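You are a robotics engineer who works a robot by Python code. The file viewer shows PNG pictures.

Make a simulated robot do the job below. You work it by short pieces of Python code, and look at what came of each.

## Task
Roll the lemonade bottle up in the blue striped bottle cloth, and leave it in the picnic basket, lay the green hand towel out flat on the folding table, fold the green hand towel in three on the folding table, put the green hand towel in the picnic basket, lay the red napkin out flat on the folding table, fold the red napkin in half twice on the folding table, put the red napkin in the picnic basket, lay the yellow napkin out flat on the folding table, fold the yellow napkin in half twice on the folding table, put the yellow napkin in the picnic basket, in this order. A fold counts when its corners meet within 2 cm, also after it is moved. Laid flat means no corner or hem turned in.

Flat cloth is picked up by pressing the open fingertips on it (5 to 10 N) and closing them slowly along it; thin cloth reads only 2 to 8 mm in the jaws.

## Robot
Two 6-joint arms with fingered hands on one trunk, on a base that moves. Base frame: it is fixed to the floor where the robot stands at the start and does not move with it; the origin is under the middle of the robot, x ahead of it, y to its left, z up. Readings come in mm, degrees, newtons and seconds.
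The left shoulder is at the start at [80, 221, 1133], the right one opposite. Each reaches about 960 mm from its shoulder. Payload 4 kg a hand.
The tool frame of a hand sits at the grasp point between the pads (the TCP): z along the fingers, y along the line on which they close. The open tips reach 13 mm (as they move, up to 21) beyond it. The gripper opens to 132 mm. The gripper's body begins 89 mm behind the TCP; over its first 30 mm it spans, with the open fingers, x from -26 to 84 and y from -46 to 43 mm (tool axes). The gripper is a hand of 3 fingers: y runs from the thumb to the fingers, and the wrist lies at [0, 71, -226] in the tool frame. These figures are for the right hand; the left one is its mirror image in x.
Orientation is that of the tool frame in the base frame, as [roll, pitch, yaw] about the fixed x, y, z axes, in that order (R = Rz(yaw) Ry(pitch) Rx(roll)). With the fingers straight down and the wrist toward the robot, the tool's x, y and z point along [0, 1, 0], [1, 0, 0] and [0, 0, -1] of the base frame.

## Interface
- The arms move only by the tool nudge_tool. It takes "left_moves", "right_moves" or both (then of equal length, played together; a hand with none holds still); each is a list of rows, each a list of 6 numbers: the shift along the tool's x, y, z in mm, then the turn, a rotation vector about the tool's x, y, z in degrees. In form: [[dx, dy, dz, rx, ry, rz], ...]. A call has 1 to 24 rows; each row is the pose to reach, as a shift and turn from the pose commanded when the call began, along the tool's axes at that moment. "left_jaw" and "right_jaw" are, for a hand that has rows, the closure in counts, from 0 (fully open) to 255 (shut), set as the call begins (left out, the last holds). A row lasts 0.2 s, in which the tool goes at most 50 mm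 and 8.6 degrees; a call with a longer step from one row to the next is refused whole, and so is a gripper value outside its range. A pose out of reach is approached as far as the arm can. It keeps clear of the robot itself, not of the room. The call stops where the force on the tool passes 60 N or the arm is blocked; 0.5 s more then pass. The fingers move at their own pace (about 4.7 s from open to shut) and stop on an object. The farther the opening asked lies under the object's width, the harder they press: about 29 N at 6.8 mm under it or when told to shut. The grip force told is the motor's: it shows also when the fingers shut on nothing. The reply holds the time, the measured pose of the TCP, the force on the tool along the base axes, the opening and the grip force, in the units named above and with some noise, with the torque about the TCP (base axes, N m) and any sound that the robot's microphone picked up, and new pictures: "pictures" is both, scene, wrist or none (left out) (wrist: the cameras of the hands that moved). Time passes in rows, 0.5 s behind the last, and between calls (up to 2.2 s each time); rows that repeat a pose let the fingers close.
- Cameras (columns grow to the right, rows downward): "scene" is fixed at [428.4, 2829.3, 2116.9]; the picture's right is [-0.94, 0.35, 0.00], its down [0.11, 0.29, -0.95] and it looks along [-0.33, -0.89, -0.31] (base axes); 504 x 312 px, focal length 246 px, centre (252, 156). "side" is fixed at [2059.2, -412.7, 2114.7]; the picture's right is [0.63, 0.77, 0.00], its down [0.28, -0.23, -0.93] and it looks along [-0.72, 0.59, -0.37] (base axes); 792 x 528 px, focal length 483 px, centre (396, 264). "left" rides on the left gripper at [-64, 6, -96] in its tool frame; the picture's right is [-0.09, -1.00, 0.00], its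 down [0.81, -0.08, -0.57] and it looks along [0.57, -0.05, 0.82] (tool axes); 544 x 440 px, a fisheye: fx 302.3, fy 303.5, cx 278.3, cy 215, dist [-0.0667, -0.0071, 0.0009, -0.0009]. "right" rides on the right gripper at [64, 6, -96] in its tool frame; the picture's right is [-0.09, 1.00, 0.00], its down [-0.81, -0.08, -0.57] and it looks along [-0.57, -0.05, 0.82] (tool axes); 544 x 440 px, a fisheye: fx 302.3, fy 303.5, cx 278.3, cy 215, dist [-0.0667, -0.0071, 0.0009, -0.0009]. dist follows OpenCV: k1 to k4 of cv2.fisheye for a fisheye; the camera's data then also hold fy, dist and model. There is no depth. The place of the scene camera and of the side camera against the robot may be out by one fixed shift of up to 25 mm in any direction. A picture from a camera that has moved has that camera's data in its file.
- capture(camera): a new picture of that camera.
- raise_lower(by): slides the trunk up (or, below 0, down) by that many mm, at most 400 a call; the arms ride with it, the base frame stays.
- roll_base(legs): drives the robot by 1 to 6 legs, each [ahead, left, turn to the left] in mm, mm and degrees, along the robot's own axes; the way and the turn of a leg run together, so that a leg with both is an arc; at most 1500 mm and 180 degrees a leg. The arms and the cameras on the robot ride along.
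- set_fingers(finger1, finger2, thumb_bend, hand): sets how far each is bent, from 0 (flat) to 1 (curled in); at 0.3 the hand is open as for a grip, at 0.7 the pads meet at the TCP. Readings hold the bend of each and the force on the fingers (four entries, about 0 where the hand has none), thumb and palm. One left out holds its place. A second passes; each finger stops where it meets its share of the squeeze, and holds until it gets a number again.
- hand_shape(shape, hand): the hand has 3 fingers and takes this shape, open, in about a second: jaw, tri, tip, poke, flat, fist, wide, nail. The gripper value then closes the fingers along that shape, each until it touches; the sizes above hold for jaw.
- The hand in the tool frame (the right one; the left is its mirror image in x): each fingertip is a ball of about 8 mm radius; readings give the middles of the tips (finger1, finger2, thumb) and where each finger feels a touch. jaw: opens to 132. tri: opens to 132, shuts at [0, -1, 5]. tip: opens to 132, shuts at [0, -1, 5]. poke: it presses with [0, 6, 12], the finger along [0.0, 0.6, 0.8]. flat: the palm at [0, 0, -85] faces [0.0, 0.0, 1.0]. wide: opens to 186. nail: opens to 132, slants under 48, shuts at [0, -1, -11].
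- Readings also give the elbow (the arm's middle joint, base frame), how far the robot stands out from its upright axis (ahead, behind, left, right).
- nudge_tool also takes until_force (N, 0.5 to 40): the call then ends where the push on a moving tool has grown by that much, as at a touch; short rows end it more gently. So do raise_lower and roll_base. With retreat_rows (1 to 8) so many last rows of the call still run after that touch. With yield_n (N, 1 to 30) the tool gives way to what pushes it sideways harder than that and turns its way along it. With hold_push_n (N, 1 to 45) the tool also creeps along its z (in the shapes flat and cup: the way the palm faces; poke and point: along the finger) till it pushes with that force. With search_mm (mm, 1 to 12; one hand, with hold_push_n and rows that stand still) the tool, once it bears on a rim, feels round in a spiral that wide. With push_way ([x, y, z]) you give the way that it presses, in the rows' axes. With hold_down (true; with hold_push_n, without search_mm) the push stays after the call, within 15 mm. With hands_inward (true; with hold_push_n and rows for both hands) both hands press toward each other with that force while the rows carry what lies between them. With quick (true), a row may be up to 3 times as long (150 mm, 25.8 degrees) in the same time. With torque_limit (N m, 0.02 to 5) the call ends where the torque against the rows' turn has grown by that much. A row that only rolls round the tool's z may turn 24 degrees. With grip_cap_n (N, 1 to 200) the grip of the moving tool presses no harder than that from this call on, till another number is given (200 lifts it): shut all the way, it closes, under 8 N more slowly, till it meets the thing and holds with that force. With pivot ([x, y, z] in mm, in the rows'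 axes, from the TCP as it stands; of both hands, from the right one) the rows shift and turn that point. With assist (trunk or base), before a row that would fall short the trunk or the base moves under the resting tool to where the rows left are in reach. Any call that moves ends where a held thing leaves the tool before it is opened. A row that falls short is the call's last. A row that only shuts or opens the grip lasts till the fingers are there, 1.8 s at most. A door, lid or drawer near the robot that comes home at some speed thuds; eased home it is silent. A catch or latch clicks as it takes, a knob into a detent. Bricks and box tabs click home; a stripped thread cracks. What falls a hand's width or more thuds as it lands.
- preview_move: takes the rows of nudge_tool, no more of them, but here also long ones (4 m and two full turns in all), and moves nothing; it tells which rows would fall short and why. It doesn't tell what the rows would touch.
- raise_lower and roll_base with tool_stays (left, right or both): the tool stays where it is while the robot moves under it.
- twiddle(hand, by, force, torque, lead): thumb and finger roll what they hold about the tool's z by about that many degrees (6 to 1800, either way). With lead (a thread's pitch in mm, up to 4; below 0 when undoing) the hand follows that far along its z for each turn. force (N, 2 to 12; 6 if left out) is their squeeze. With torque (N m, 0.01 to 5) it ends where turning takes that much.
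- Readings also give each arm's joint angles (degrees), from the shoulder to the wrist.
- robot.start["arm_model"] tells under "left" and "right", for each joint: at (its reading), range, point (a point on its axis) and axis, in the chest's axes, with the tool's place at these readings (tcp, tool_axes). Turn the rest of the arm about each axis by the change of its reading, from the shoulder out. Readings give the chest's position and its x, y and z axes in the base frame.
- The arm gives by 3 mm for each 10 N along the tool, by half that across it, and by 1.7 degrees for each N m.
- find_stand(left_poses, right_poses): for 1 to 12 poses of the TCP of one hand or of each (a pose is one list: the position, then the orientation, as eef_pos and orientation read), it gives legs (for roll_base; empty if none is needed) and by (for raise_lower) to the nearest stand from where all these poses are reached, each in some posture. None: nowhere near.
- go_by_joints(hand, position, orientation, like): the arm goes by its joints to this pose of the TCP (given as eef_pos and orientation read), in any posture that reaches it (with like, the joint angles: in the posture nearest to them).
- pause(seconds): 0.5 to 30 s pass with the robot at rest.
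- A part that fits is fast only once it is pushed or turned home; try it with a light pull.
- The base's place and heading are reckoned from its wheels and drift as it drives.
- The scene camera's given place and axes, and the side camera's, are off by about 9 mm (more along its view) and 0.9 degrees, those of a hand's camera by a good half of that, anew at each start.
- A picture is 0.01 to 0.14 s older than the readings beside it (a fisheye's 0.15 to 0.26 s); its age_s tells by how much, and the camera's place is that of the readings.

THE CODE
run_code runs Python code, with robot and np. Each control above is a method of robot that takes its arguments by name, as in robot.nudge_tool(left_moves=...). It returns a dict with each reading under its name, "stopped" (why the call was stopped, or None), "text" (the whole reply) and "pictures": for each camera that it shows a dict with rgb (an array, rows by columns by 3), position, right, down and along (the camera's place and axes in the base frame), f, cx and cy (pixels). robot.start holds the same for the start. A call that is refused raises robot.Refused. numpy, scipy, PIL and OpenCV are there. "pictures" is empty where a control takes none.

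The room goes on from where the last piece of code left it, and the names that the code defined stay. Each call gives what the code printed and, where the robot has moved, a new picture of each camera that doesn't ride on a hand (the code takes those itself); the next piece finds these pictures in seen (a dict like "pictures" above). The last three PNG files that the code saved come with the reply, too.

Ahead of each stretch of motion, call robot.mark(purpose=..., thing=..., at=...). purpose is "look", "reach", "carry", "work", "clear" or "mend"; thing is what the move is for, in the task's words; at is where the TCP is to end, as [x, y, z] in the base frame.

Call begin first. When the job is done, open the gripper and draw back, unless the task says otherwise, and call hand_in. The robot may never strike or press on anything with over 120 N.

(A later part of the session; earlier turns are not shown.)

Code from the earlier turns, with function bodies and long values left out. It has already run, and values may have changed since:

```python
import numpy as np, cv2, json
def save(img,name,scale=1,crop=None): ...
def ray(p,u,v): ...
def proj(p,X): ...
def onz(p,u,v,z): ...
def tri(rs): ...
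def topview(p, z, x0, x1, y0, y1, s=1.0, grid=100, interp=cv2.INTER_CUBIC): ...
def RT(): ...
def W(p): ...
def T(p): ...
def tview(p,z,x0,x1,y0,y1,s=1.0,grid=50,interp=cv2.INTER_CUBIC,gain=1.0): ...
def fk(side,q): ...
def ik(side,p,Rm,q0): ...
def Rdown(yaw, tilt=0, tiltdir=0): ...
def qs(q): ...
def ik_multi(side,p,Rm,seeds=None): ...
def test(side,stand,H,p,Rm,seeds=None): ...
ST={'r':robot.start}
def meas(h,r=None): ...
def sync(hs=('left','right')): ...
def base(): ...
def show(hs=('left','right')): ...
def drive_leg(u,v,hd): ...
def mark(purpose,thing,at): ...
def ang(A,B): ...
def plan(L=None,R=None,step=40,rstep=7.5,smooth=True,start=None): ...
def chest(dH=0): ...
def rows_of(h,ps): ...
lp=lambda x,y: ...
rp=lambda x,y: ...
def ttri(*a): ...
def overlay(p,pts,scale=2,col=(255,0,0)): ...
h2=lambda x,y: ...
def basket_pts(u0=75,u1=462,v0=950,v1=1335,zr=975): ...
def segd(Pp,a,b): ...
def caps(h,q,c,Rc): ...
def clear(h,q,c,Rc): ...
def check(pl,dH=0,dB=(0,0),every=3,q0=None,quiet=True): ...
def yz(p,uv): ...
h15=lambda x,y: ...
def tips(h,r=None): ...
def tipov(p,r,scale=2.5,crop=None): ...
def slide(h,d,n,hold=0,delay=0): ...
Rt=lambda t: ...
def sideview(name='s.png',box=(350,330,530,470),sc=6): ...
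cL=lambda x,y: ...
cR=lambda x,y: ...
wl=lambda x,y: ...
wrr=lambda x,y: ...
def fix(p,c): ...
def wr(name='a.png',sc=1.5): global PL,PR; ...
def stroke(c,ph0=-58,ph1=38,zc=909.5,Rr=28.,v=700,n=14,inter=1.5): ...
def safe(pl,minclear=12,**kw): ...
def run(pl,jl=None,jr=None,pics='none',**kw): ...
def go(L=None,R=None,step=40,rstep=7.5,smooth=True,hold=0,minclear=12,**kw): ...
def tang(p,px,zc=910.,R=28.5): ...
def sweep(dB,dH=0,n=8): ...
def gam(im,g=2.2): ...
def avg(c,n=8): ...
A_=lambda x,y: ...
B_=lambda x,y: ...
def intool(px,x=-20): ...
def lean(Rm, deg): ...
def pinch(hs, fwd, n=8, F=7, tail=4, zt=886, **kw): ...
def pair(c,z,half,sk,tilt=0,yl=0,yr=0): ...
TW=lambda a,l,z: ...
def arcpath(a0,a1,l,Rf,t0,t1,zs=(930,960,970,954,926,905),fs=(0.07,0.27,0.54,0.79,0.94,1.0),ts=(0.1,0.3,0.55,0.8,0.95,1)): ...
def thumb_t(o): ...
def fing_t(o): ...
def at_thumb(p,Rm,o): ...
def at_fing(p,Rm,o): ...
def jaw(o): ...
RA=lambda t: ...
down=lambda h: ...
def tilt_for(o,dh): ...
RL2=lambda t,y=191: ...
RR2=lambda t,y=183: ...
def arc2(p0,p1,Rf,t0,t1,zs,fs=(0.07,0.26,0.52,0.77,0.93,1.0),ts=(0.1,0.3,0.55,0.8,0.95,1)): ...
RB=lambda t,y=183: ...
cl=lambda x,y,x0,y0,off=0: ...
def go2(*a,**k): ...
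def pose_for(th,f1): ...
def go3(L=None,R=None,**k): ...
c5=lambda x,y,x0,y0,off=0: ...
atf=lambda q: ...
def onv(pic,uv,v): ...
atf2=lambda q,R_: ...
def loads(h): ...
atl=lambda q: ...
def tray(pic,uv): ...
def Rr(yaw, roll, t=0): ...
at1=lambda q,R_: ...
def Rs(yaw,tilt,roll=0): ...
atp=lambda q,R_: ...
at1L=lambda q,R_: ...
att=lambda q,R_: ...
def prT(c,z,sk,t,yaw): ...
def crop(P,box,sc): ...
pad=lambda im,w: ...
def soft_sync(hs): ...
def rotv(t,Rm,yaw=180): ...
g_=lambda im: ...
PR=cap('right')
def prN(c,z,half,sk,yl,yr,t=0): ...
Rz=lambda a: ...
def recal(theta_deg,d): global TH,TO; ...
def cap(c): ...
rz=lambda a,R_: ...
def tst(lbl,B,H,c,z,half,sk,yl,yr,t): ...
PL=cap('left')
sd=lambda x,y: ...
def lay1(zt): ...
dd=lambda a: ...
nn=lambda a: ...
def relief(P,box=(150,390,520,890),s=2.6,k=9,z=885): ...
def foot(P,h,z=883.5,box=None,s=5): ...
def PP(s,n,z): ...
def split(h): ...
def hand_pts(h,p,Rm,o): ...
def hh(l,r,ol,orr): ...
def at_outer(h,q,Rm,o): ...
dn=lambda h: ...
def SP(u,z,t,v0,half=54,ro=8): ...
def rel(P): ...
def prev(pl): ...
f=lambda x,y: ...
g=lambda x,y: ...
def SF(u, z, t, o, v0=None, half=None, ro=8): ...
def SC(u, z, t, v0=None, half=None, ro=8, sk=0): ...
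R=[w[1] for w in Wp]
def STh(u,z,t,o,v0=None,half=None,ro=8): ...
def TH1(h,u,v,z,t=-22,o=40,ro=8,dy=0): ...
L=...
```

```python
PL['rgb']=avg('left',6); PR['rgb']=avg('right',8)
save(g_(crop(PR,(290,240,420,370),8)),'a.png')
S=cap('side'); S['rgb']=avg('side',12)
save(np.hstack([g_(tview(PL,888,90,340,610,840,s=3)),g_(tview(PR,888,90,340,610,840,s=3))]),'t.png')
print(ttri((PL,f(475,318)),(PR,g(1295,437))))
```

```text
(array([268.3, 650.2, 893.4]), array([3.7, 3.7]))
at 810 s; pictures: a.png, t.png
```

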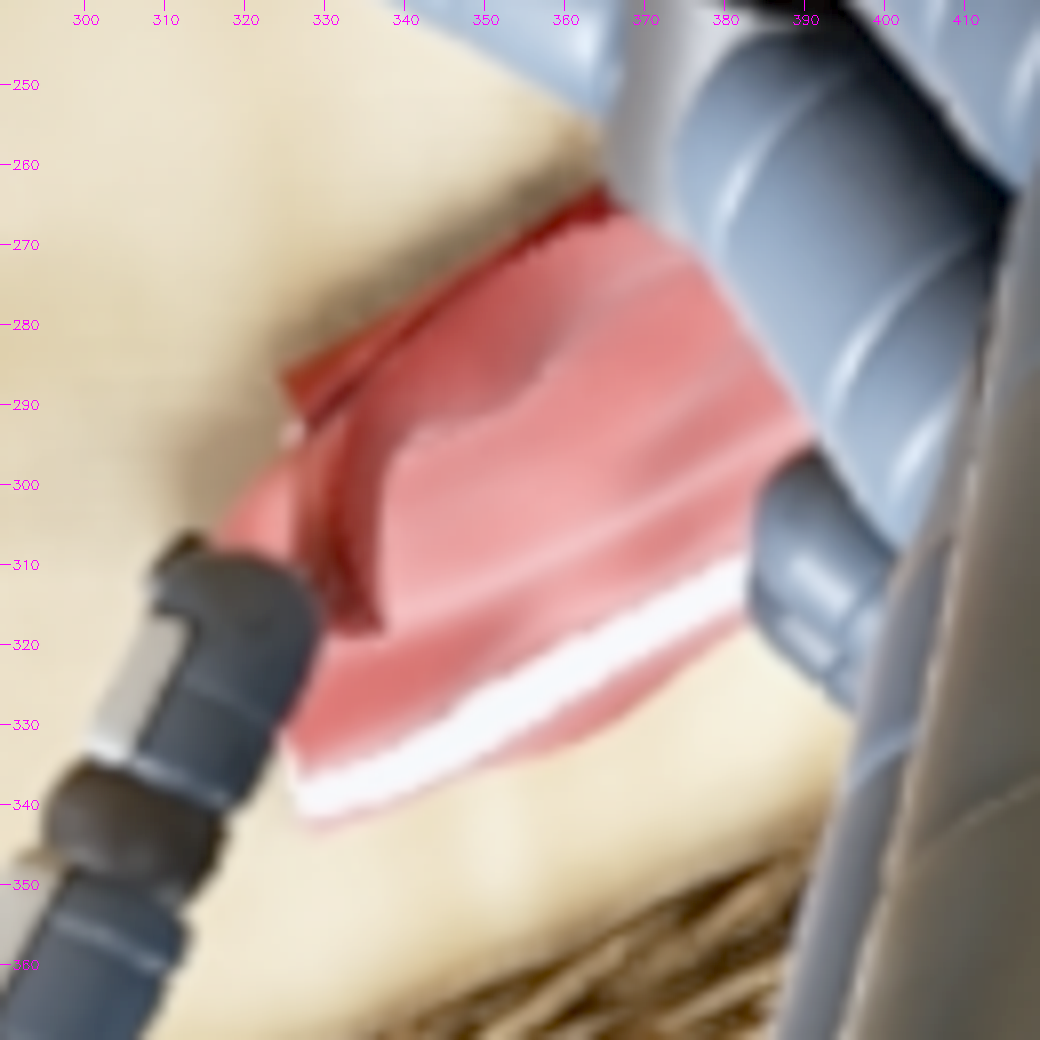

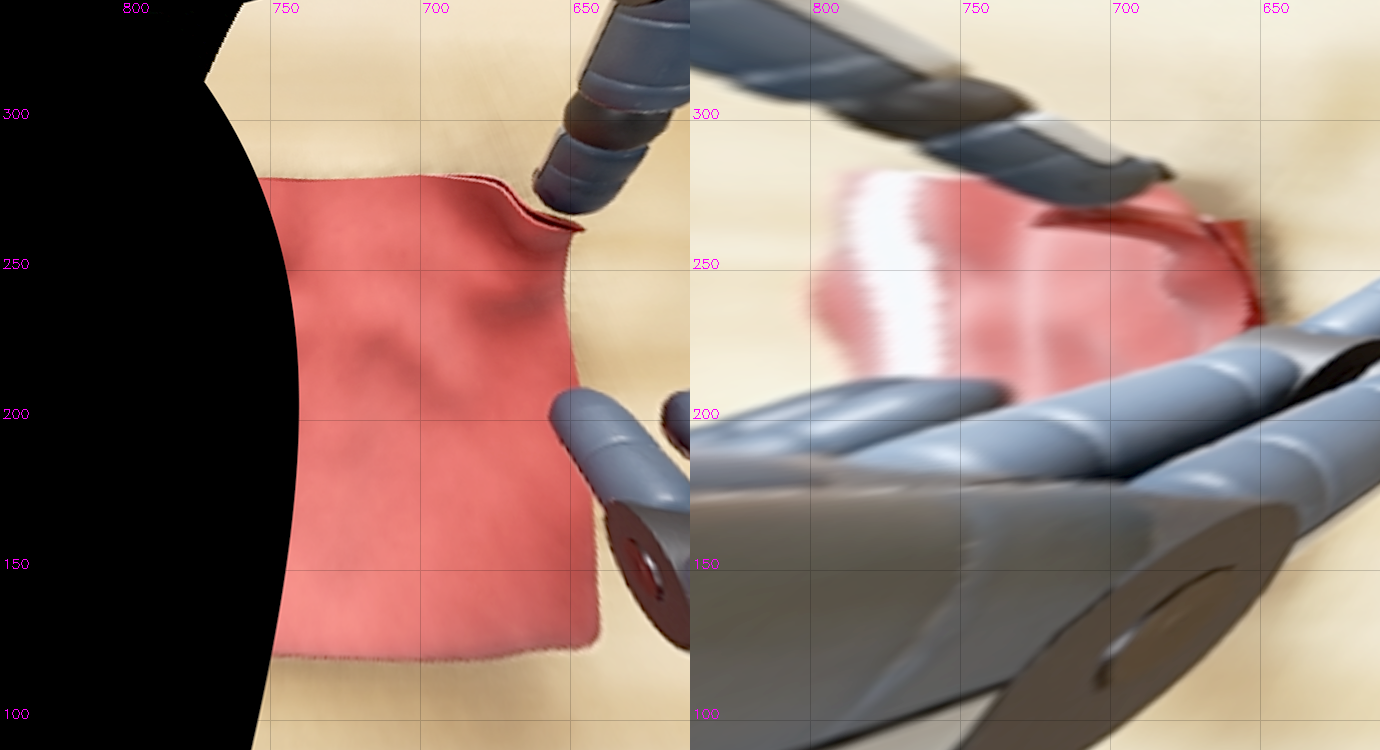

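```python
L=[TH1('left',277,664,892),TH1('left',275,680,891.3),TH1('left',273,712,891.3)]
go(L,None,step=[4,4,6],rstep=3,minclear=-14)
show(['left']); print(tips('left').round(1)); wr('a.png',1.5); PR['rgb']=avg('right',6)
save(g_(crop(PR,(290,240,420,370),8)),'b.png')
```

```text
left rows 13 worst 0.0@7 maxjump 3 end [-21, 28, 65, -1, -73, -154] clear 81 hand/table
  arm-arm 67 fore/fore
left p [247.4 712.8 905.9] z [-0.37, -0.14, -0.92] yaw -180 F [-1.7  0.3  0.1] open 39.8 grip 0.0 ff [0.1, 0.0, 0.1, 0.0, 0.1, 0.1] q [-22, 27, 66, -1, -74, -154]
  >> ["left joints allow a turn about the tool's z of: [10.0, -80.0]", 'stops so far: 1']
[[219.2 724.3 910. ]
 [220.  699.6 913.3]
 [272.1 712.3 891.8]]
at 814 s; pictures: scene, side, a.png, b.png
```

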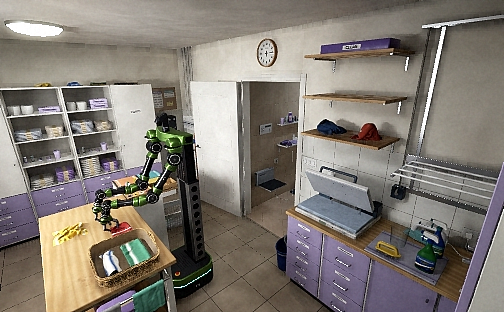

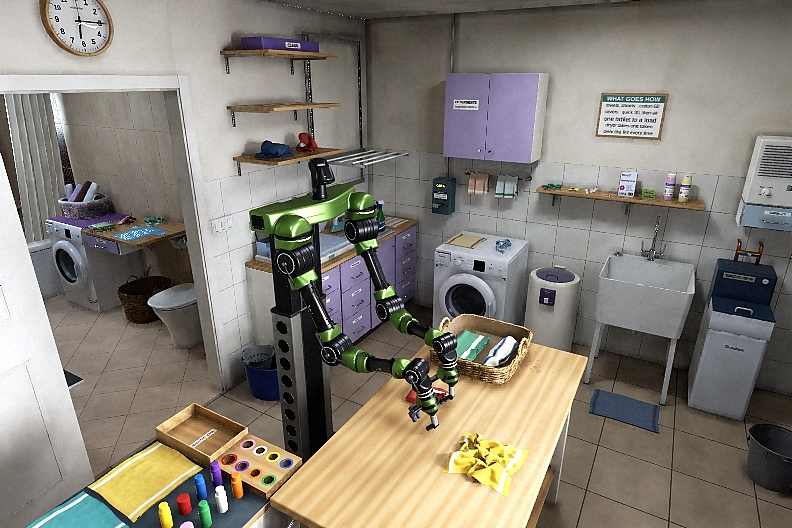

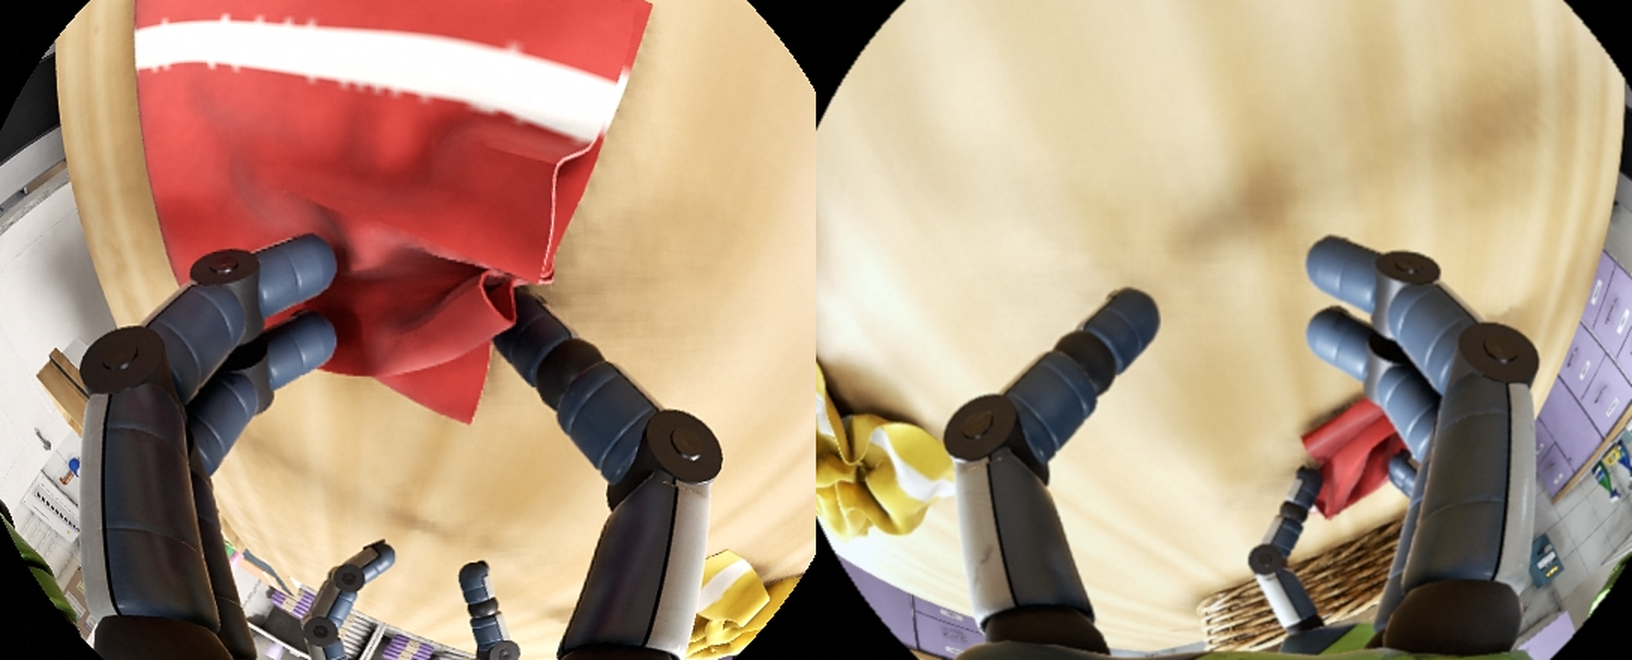

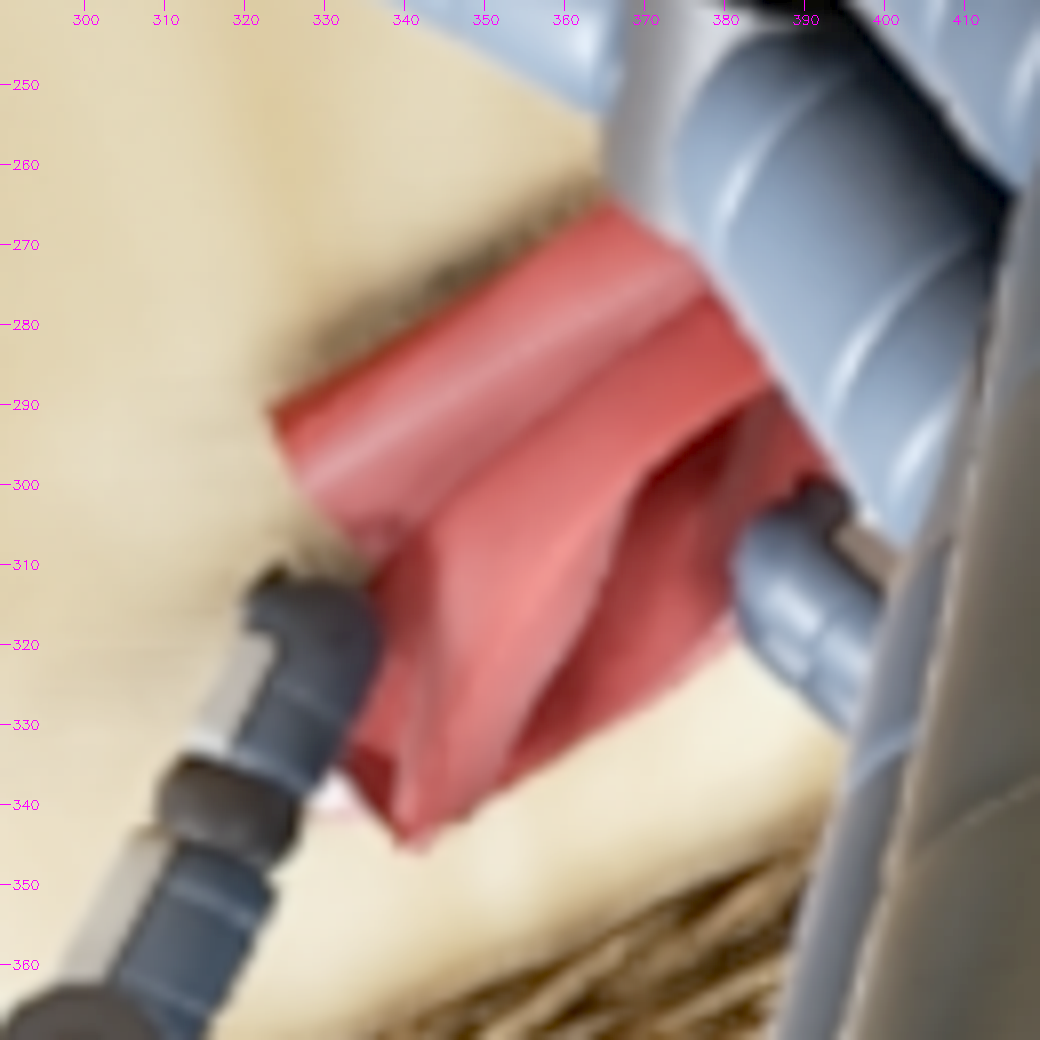

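```python
L=[TH1('left',276,690,891.0),TH1('left',279,664,891.0)]
mark('mend','red napkin',L[-1][0])
go(L,None,step=[5,5],rstep=3,minclear=-14)
show(['left']); print(tips('left').round(1)); wr('a.png',1.5); PR['rgb']=avg('right',6)
save(g_(crop(PR,(290,240,420,370),8)),'b.png')
```

```text
left rows 10 worst 0.0@6 maxjump 2 end [-26, 33, 57, -2, -70, -150] clear 81 hand/table
  arm-arm 67 fore/fore
left p [253.6 664.2 905.9] z [-0.37, -0.14, -0.92] yaw -180 F [-1.7  1.2 -0.3] open 39.8 grip 0.1 ff [0.0, 0.0, 0.0, 0.0, 0.0, 0.0] q [-26, 32, 58, -3, -71, -150]
  >> ["left joints allow a turn about the tool's z of: [20.0, -60.0]", 'stops so far: 1']
[[225.4 675.6 910. ]
 [226.2 651.  913.2]
 [278.3 663.7 891.8]]
at 816 s; pictures: scene, side, a.png, b.png
```

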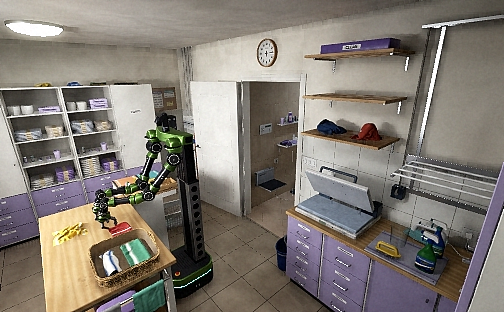

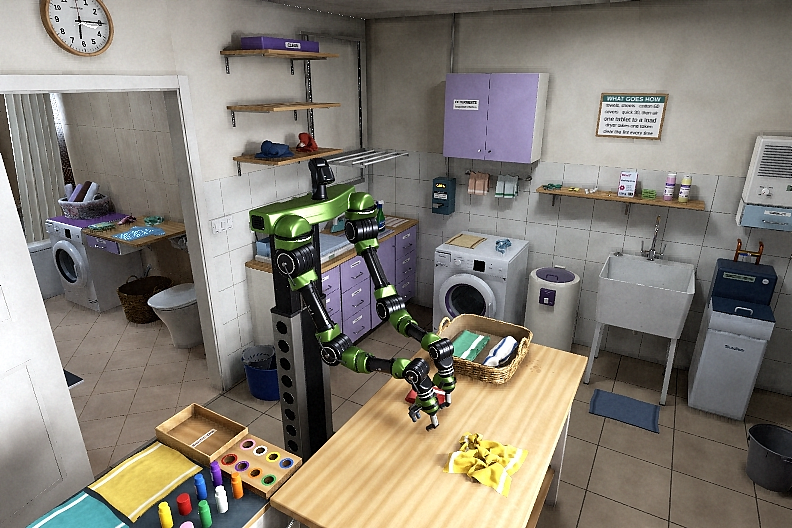

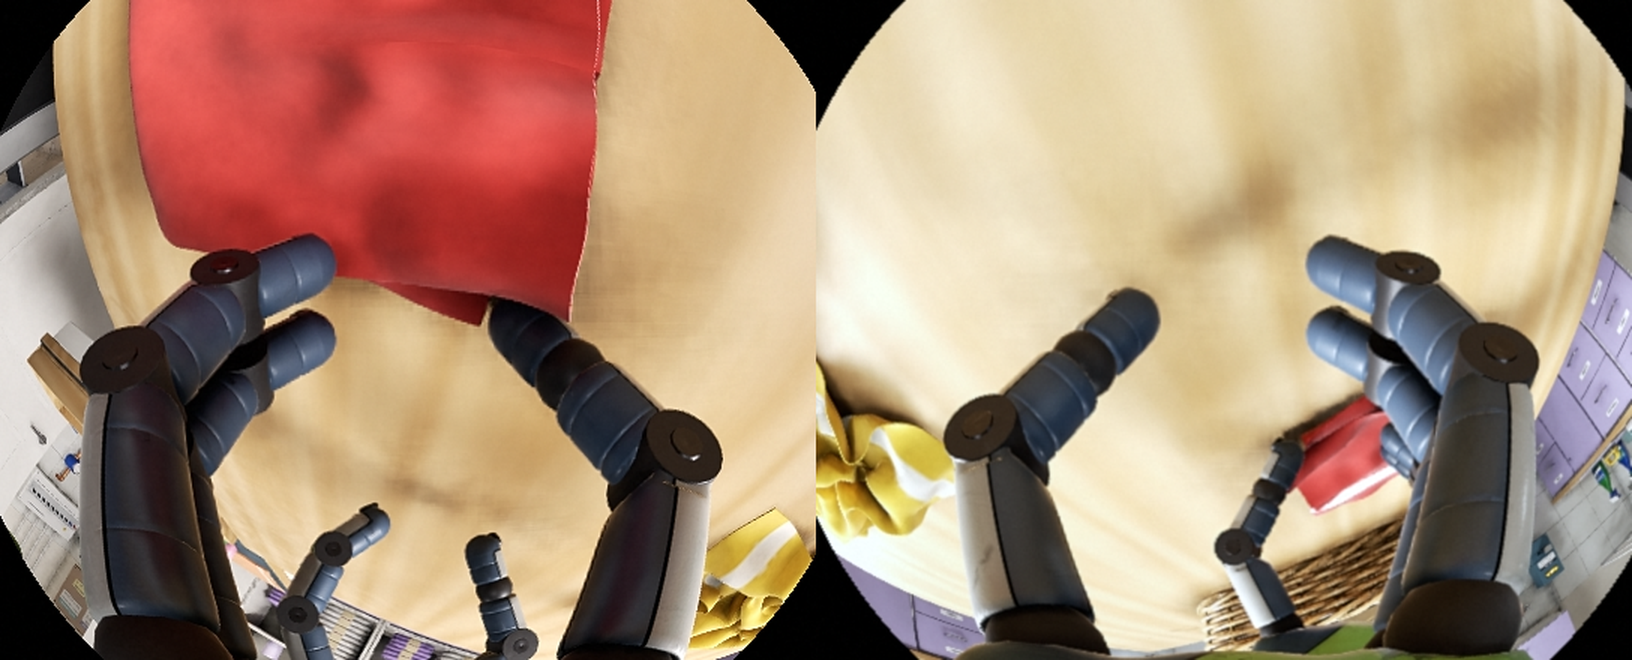

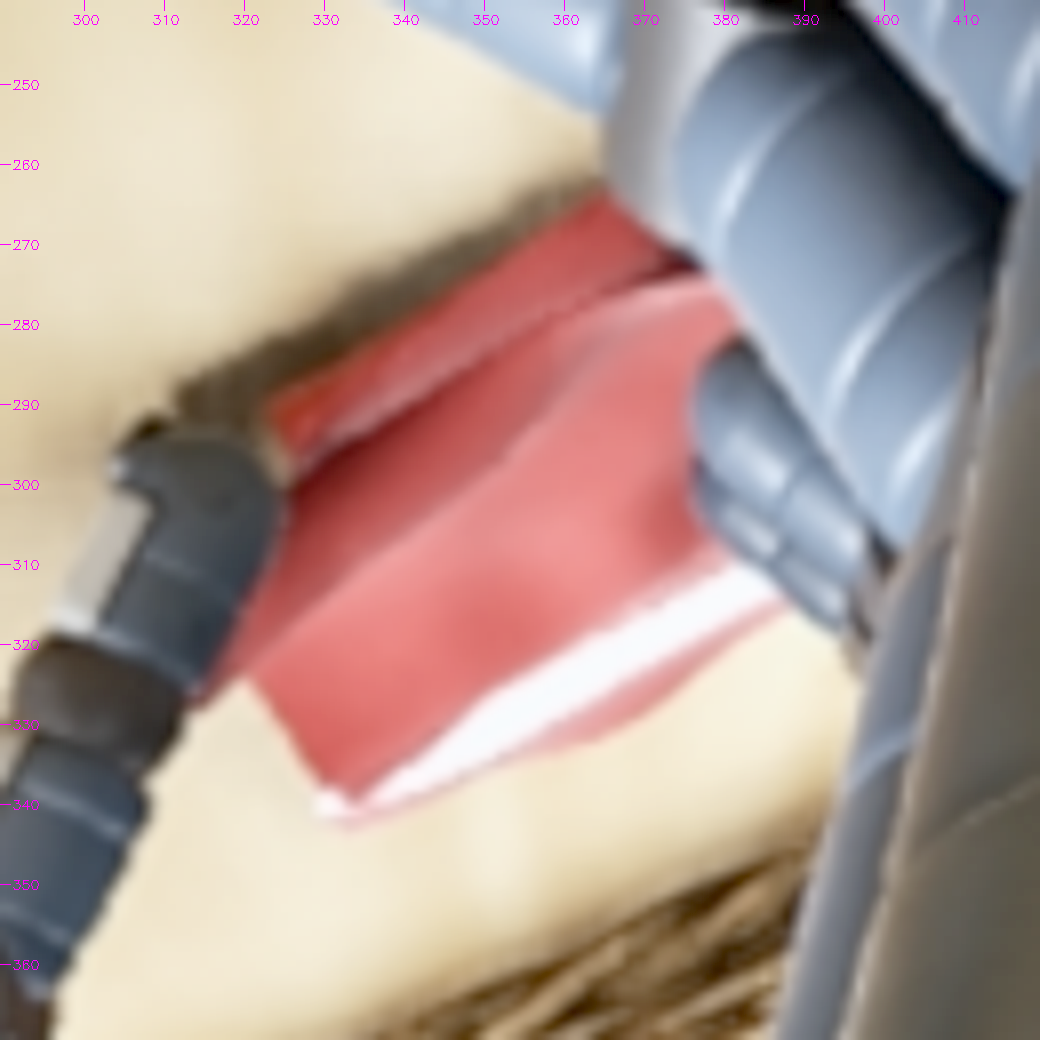

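```python
L=[TH1('left',303,664,893),TH1('left',308,690,900),TH1('left',308,772,905)]
R=[TH1('right',303,545,903,-17,dy=-11),TH1('right',305,570,901,-19,dy=-8),TH1('right',302,660,894,-22)]
mark('mend','red napkin',R[-1][0])
go(L,R,step=[7,14,20],minclear=-14)
show(); wr('a.png',1.5); PL['rgb']=avg('left',6); PR['rgb']=avg('right',6)
save(np.hstack([g_(tview(P,888,90,340,610,840,s=3)) for P in(PL,PR)]),'t.png')
```

```text
left rows 10 worst 0.0@8 maxjump 4 end [-15, 30, 63, 2, -74, -162] clear 74 cam/basket
right rows 10 worst 0.0@2 maxjump 3 end [-13, 29, 64, 2, -74, -163] clear 84 hand/table
  arm-arm 50 hand/hand
left p [282.6 773.3 919.2] z [-0.37, -0.14, -0.92] yaw 180 F [-2.   0.4 -0.4] open 39.8 grip 0.0 ff [0.0, 0.0, 0.0, 0.1, 0.1, 0.0] q [-15, 30, 64, 1, -74, -162]
right p [277.9 660.4 908.5] z [-0.37, 0.14, -0.92] yaw 180 F [-0.8  0.4  0.9] open 40.3 grip 0.1 ff [0.0, 0.1, 0.0, 0.0, 0.0, 0.0] q [-13, 28, 65, 2, -74, -163]
  >> ["left joints allow a turn about the tool's z of: [10.0, -70.0]", "right joints allow a turn about the tool's z of: [80.0, 0.0]", 'stops so far: 1']
at 819 s; pictures: scene, side, a.png, t.png
```

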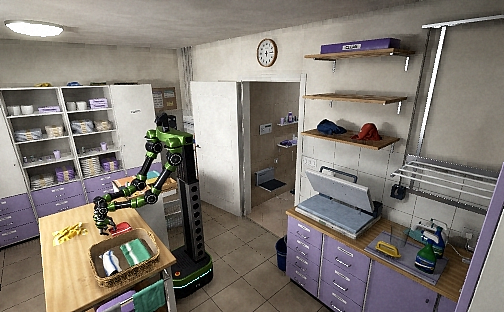

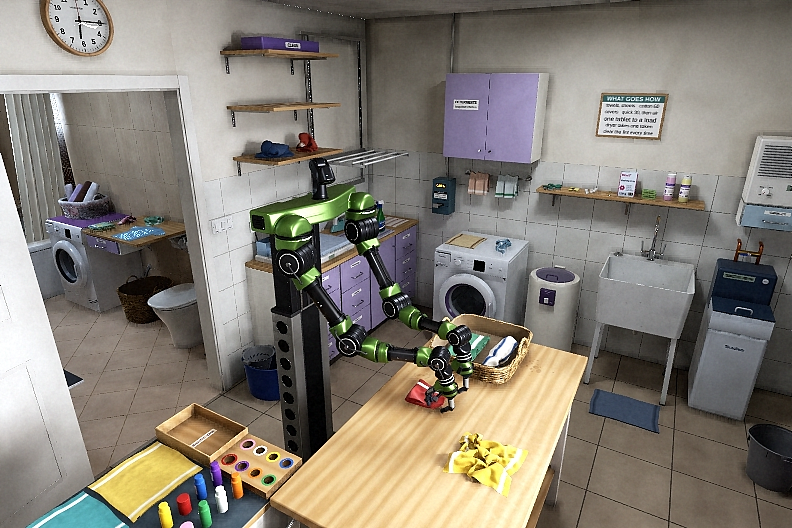

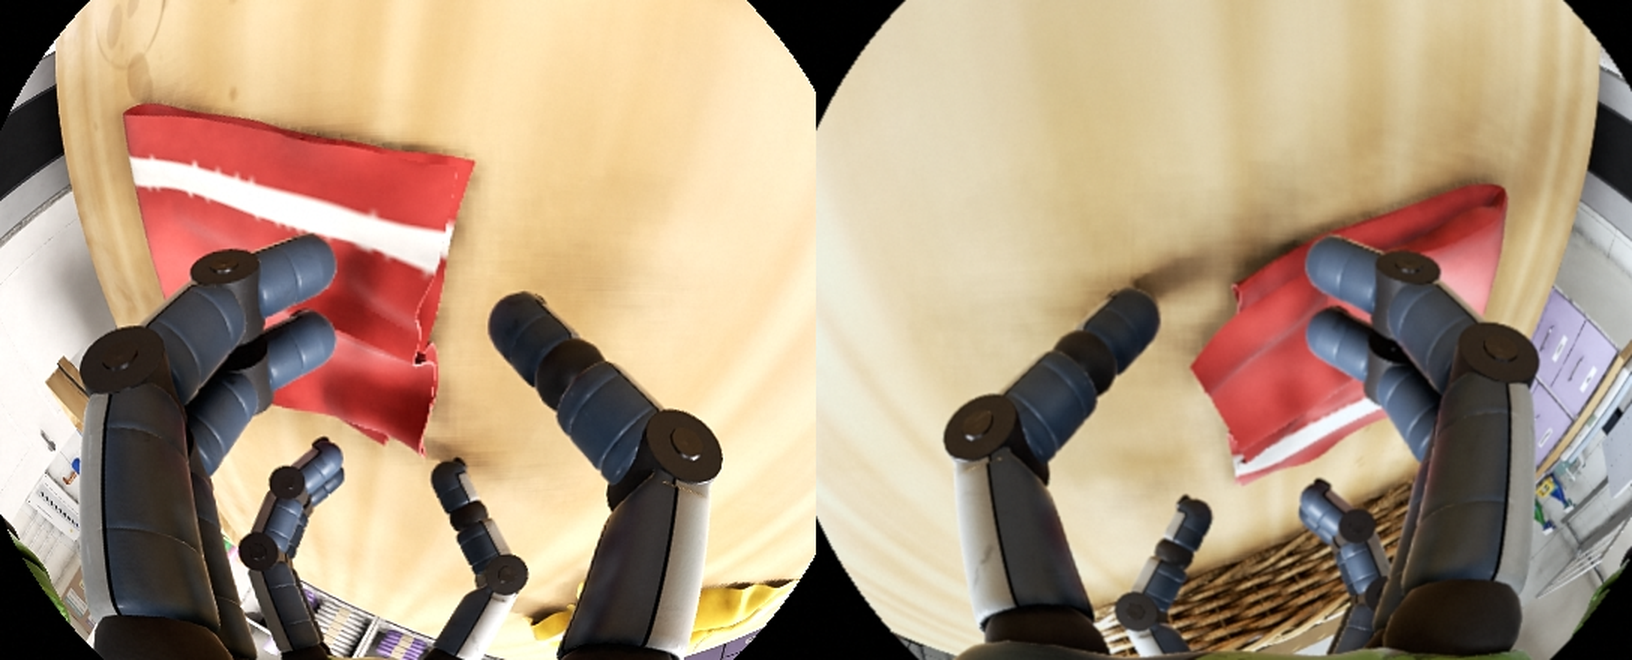

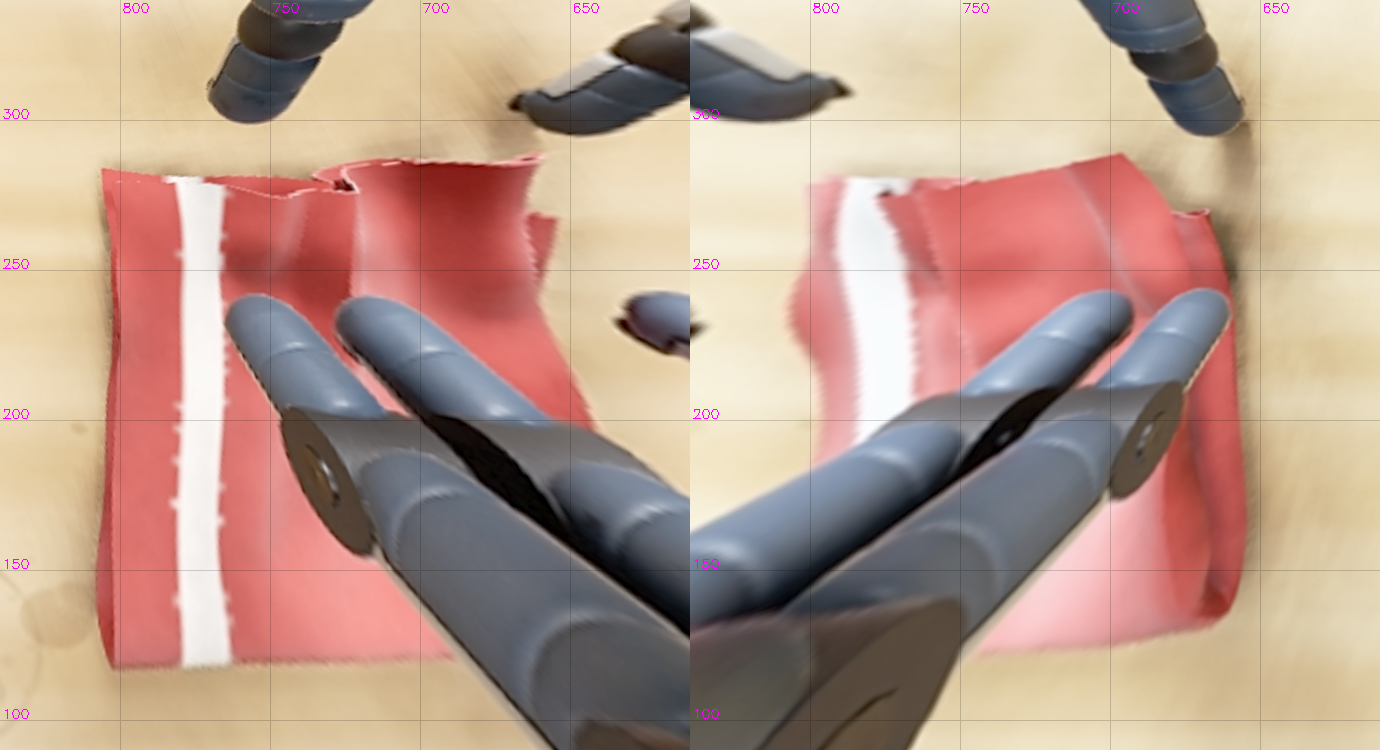

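```python
print('corner',ttri((PL,f(424,456)),(PR,g(1190,367))))
print('lower corner',ttri((PL,f(387,441)),(PR,g(1234,287))))
print('hem corner',ttri((PL,f(475,161)),(PR,g(1240,485))))
save(np.hstack([g_(crop(PL,(240,90,330,320),5)),g_(crop(PR,(230,120,320,350),5))]),'b.png')
```

```text
corner (array([291.1, 682. , 900.9]), array([0.1, 0.1]))
lower corner (array([270.5, 665.5, 891.5]), array([0.2, 0.2]))
hem corner (array([281.1, 804.9, 885. ]), array([2.3, 2.3]))
at 819 s; pictures: b.png
```

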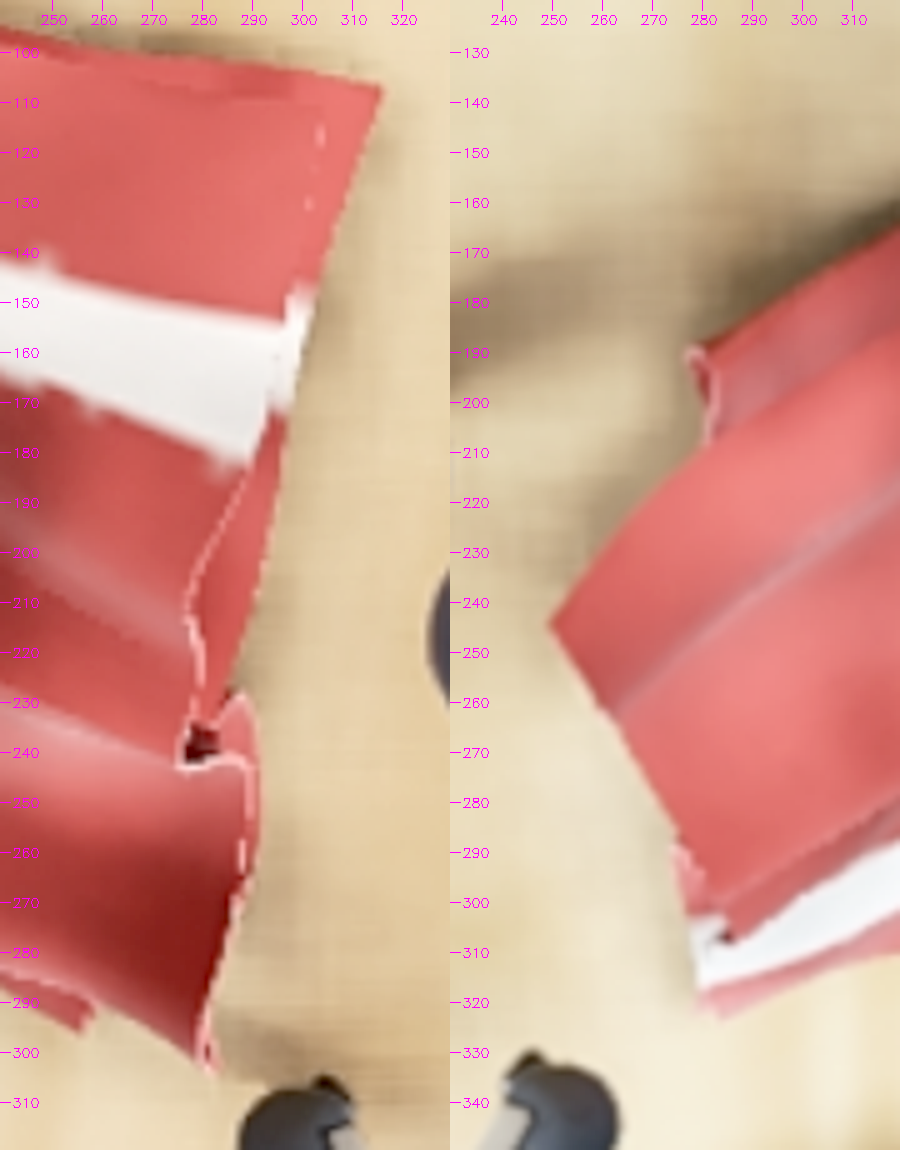

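```python
R=[TH1('right',302,681,891.5),TH1('right',282,683,891.5),TH1('right',278,686,899),TH1('right',272,690,903)]
L=[TH1('left',308,798,907)]*4
go(L,R,step=[8,5,4,4],rstep=3,minclear=-14)
P0=cap('right')
pl={'right':[TH1('right',272,690,903,o=40-45*min(1,(k+1)/8)) for k in range(1,8)]}; pl['right']+=[pl['right'][-1]]*4
run(safe(pl,-14),jr=255)
show(['right']); print(tips('right').round(1)); P1=cap('right')
save(np.hstack([P0['rgb'],P1['rgb'],cap('left')['rgb']]),'a.png',1.1)
```

```text
left rows 12 worst 0.0@0 maxjump 1 end [-12, 29, 65, 2, -75, -164] clear 51 cam/basket
right rows 12 worst 0.0@9 maxjump 2 end [-17, 24, 72, 1, -77, -159] clear 81 hand/table
  arm-arm 50 hand/hand
right rows 11 worst 0.0@6 maxjump 2 end [-16, 28, 65, 1, -74, -160] clear 84 hand/table
  arm-arm 47 hand/hand
right p [269.  689.7 908.8] z [-0.37, 0.14, -0.92] yaw 180 F [-0.7  0.4  1.4] open 0.0 grip 14.1 ff [0.0, 0.0, 0.0, 0.0, 0.0, 0.0] q [-16, 28, 65, 1, -74, -159]
  >> ["right joints allow a turn about the tool's z of: [80.0, -10.0]", 'stops so far: 1']
[[262.7 678.8 902.6]
 [262.9 702.3 905.4]
 [273.7 690.  902.8]]
at 824 s; pictures: scene, side, a.png
```

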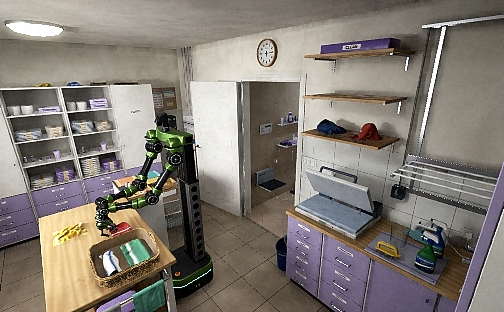

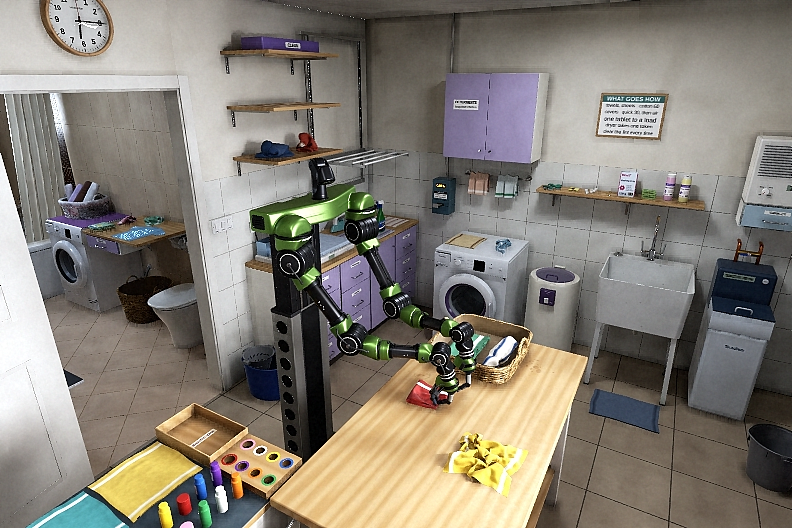

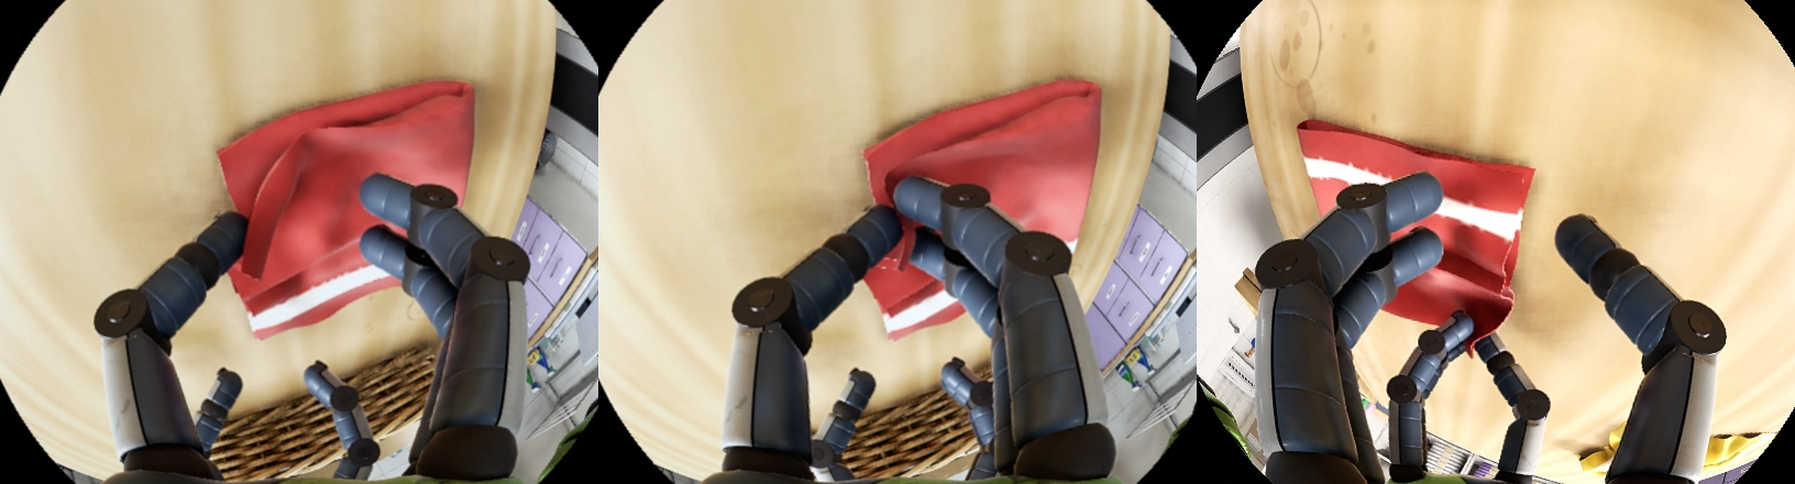

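```python
def CT1(h,u,v,z,t=-22,ro=8,dy=0):
    Rm=Rz(np.radians(dy))@rotv(t,Rr(180,-ro if h=='left' else ro)); return (np.array([u,v,z],float)-Rm@[0,0,5.],Rm)
R=[CT1('right',264,680,920),CT1('right',256,668,946)]
L=[TH1('left',306,790,905),TH1('left',302,778,900)]
go3(L,R,step=[8,10],minclear=-14)
show(); wr('a.png',1.5); PL['rgb']=avg('left',5); PR['rgb']=avg('right',5)
save(np.hstack([g_(tview(P,888,90,340,610,840,s=3)) for P in(PL,PR)]),'t.png'); save(avg('side',12),'s.png',16,(400,375,455,415))
```

```text
left rows 6 worst 0.0@4 maxjump 1 end [-14, 29, 64, 2, -74, -162] clear 54 cam/basket
right rows 6 worst 0.0@4 maxjump 2 end [-14, 26, 76, 2, -82, -162] clear 90 hand/table
  arm-arm 47 hand/hand
left p [276.5 779.6 914.2] z [-0.37, -0.14, -0.92] yaw -180 F [-1.3  1.5 -0.2] open 39.8 grip 0.0 ff [0.0, 0.0, 0.1, 0.0, 0.0, 0.0] q [-14, 29, 65, 2, -75, -162]
right p [258.7 667.9 950.2] z [-0.37, 0.14, -0.92] yaw 180 F [-0.9  0.9  0.7] open 0.0 grip 14.2 ff [0.0, 0.0, 0.0, 0.1, 0.0, 0.1] q [-14, 26, 76, 1, -82, -161]
  >> ["left joints allow a turn about the tool's z of: [10.0, -80.0]", "right joints allow a turn about the tool's z of: [110.0, -10.0]", 'stops so far: 1']
at 826 s; pictures: scene, side, a.png, t.png, s.png
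```

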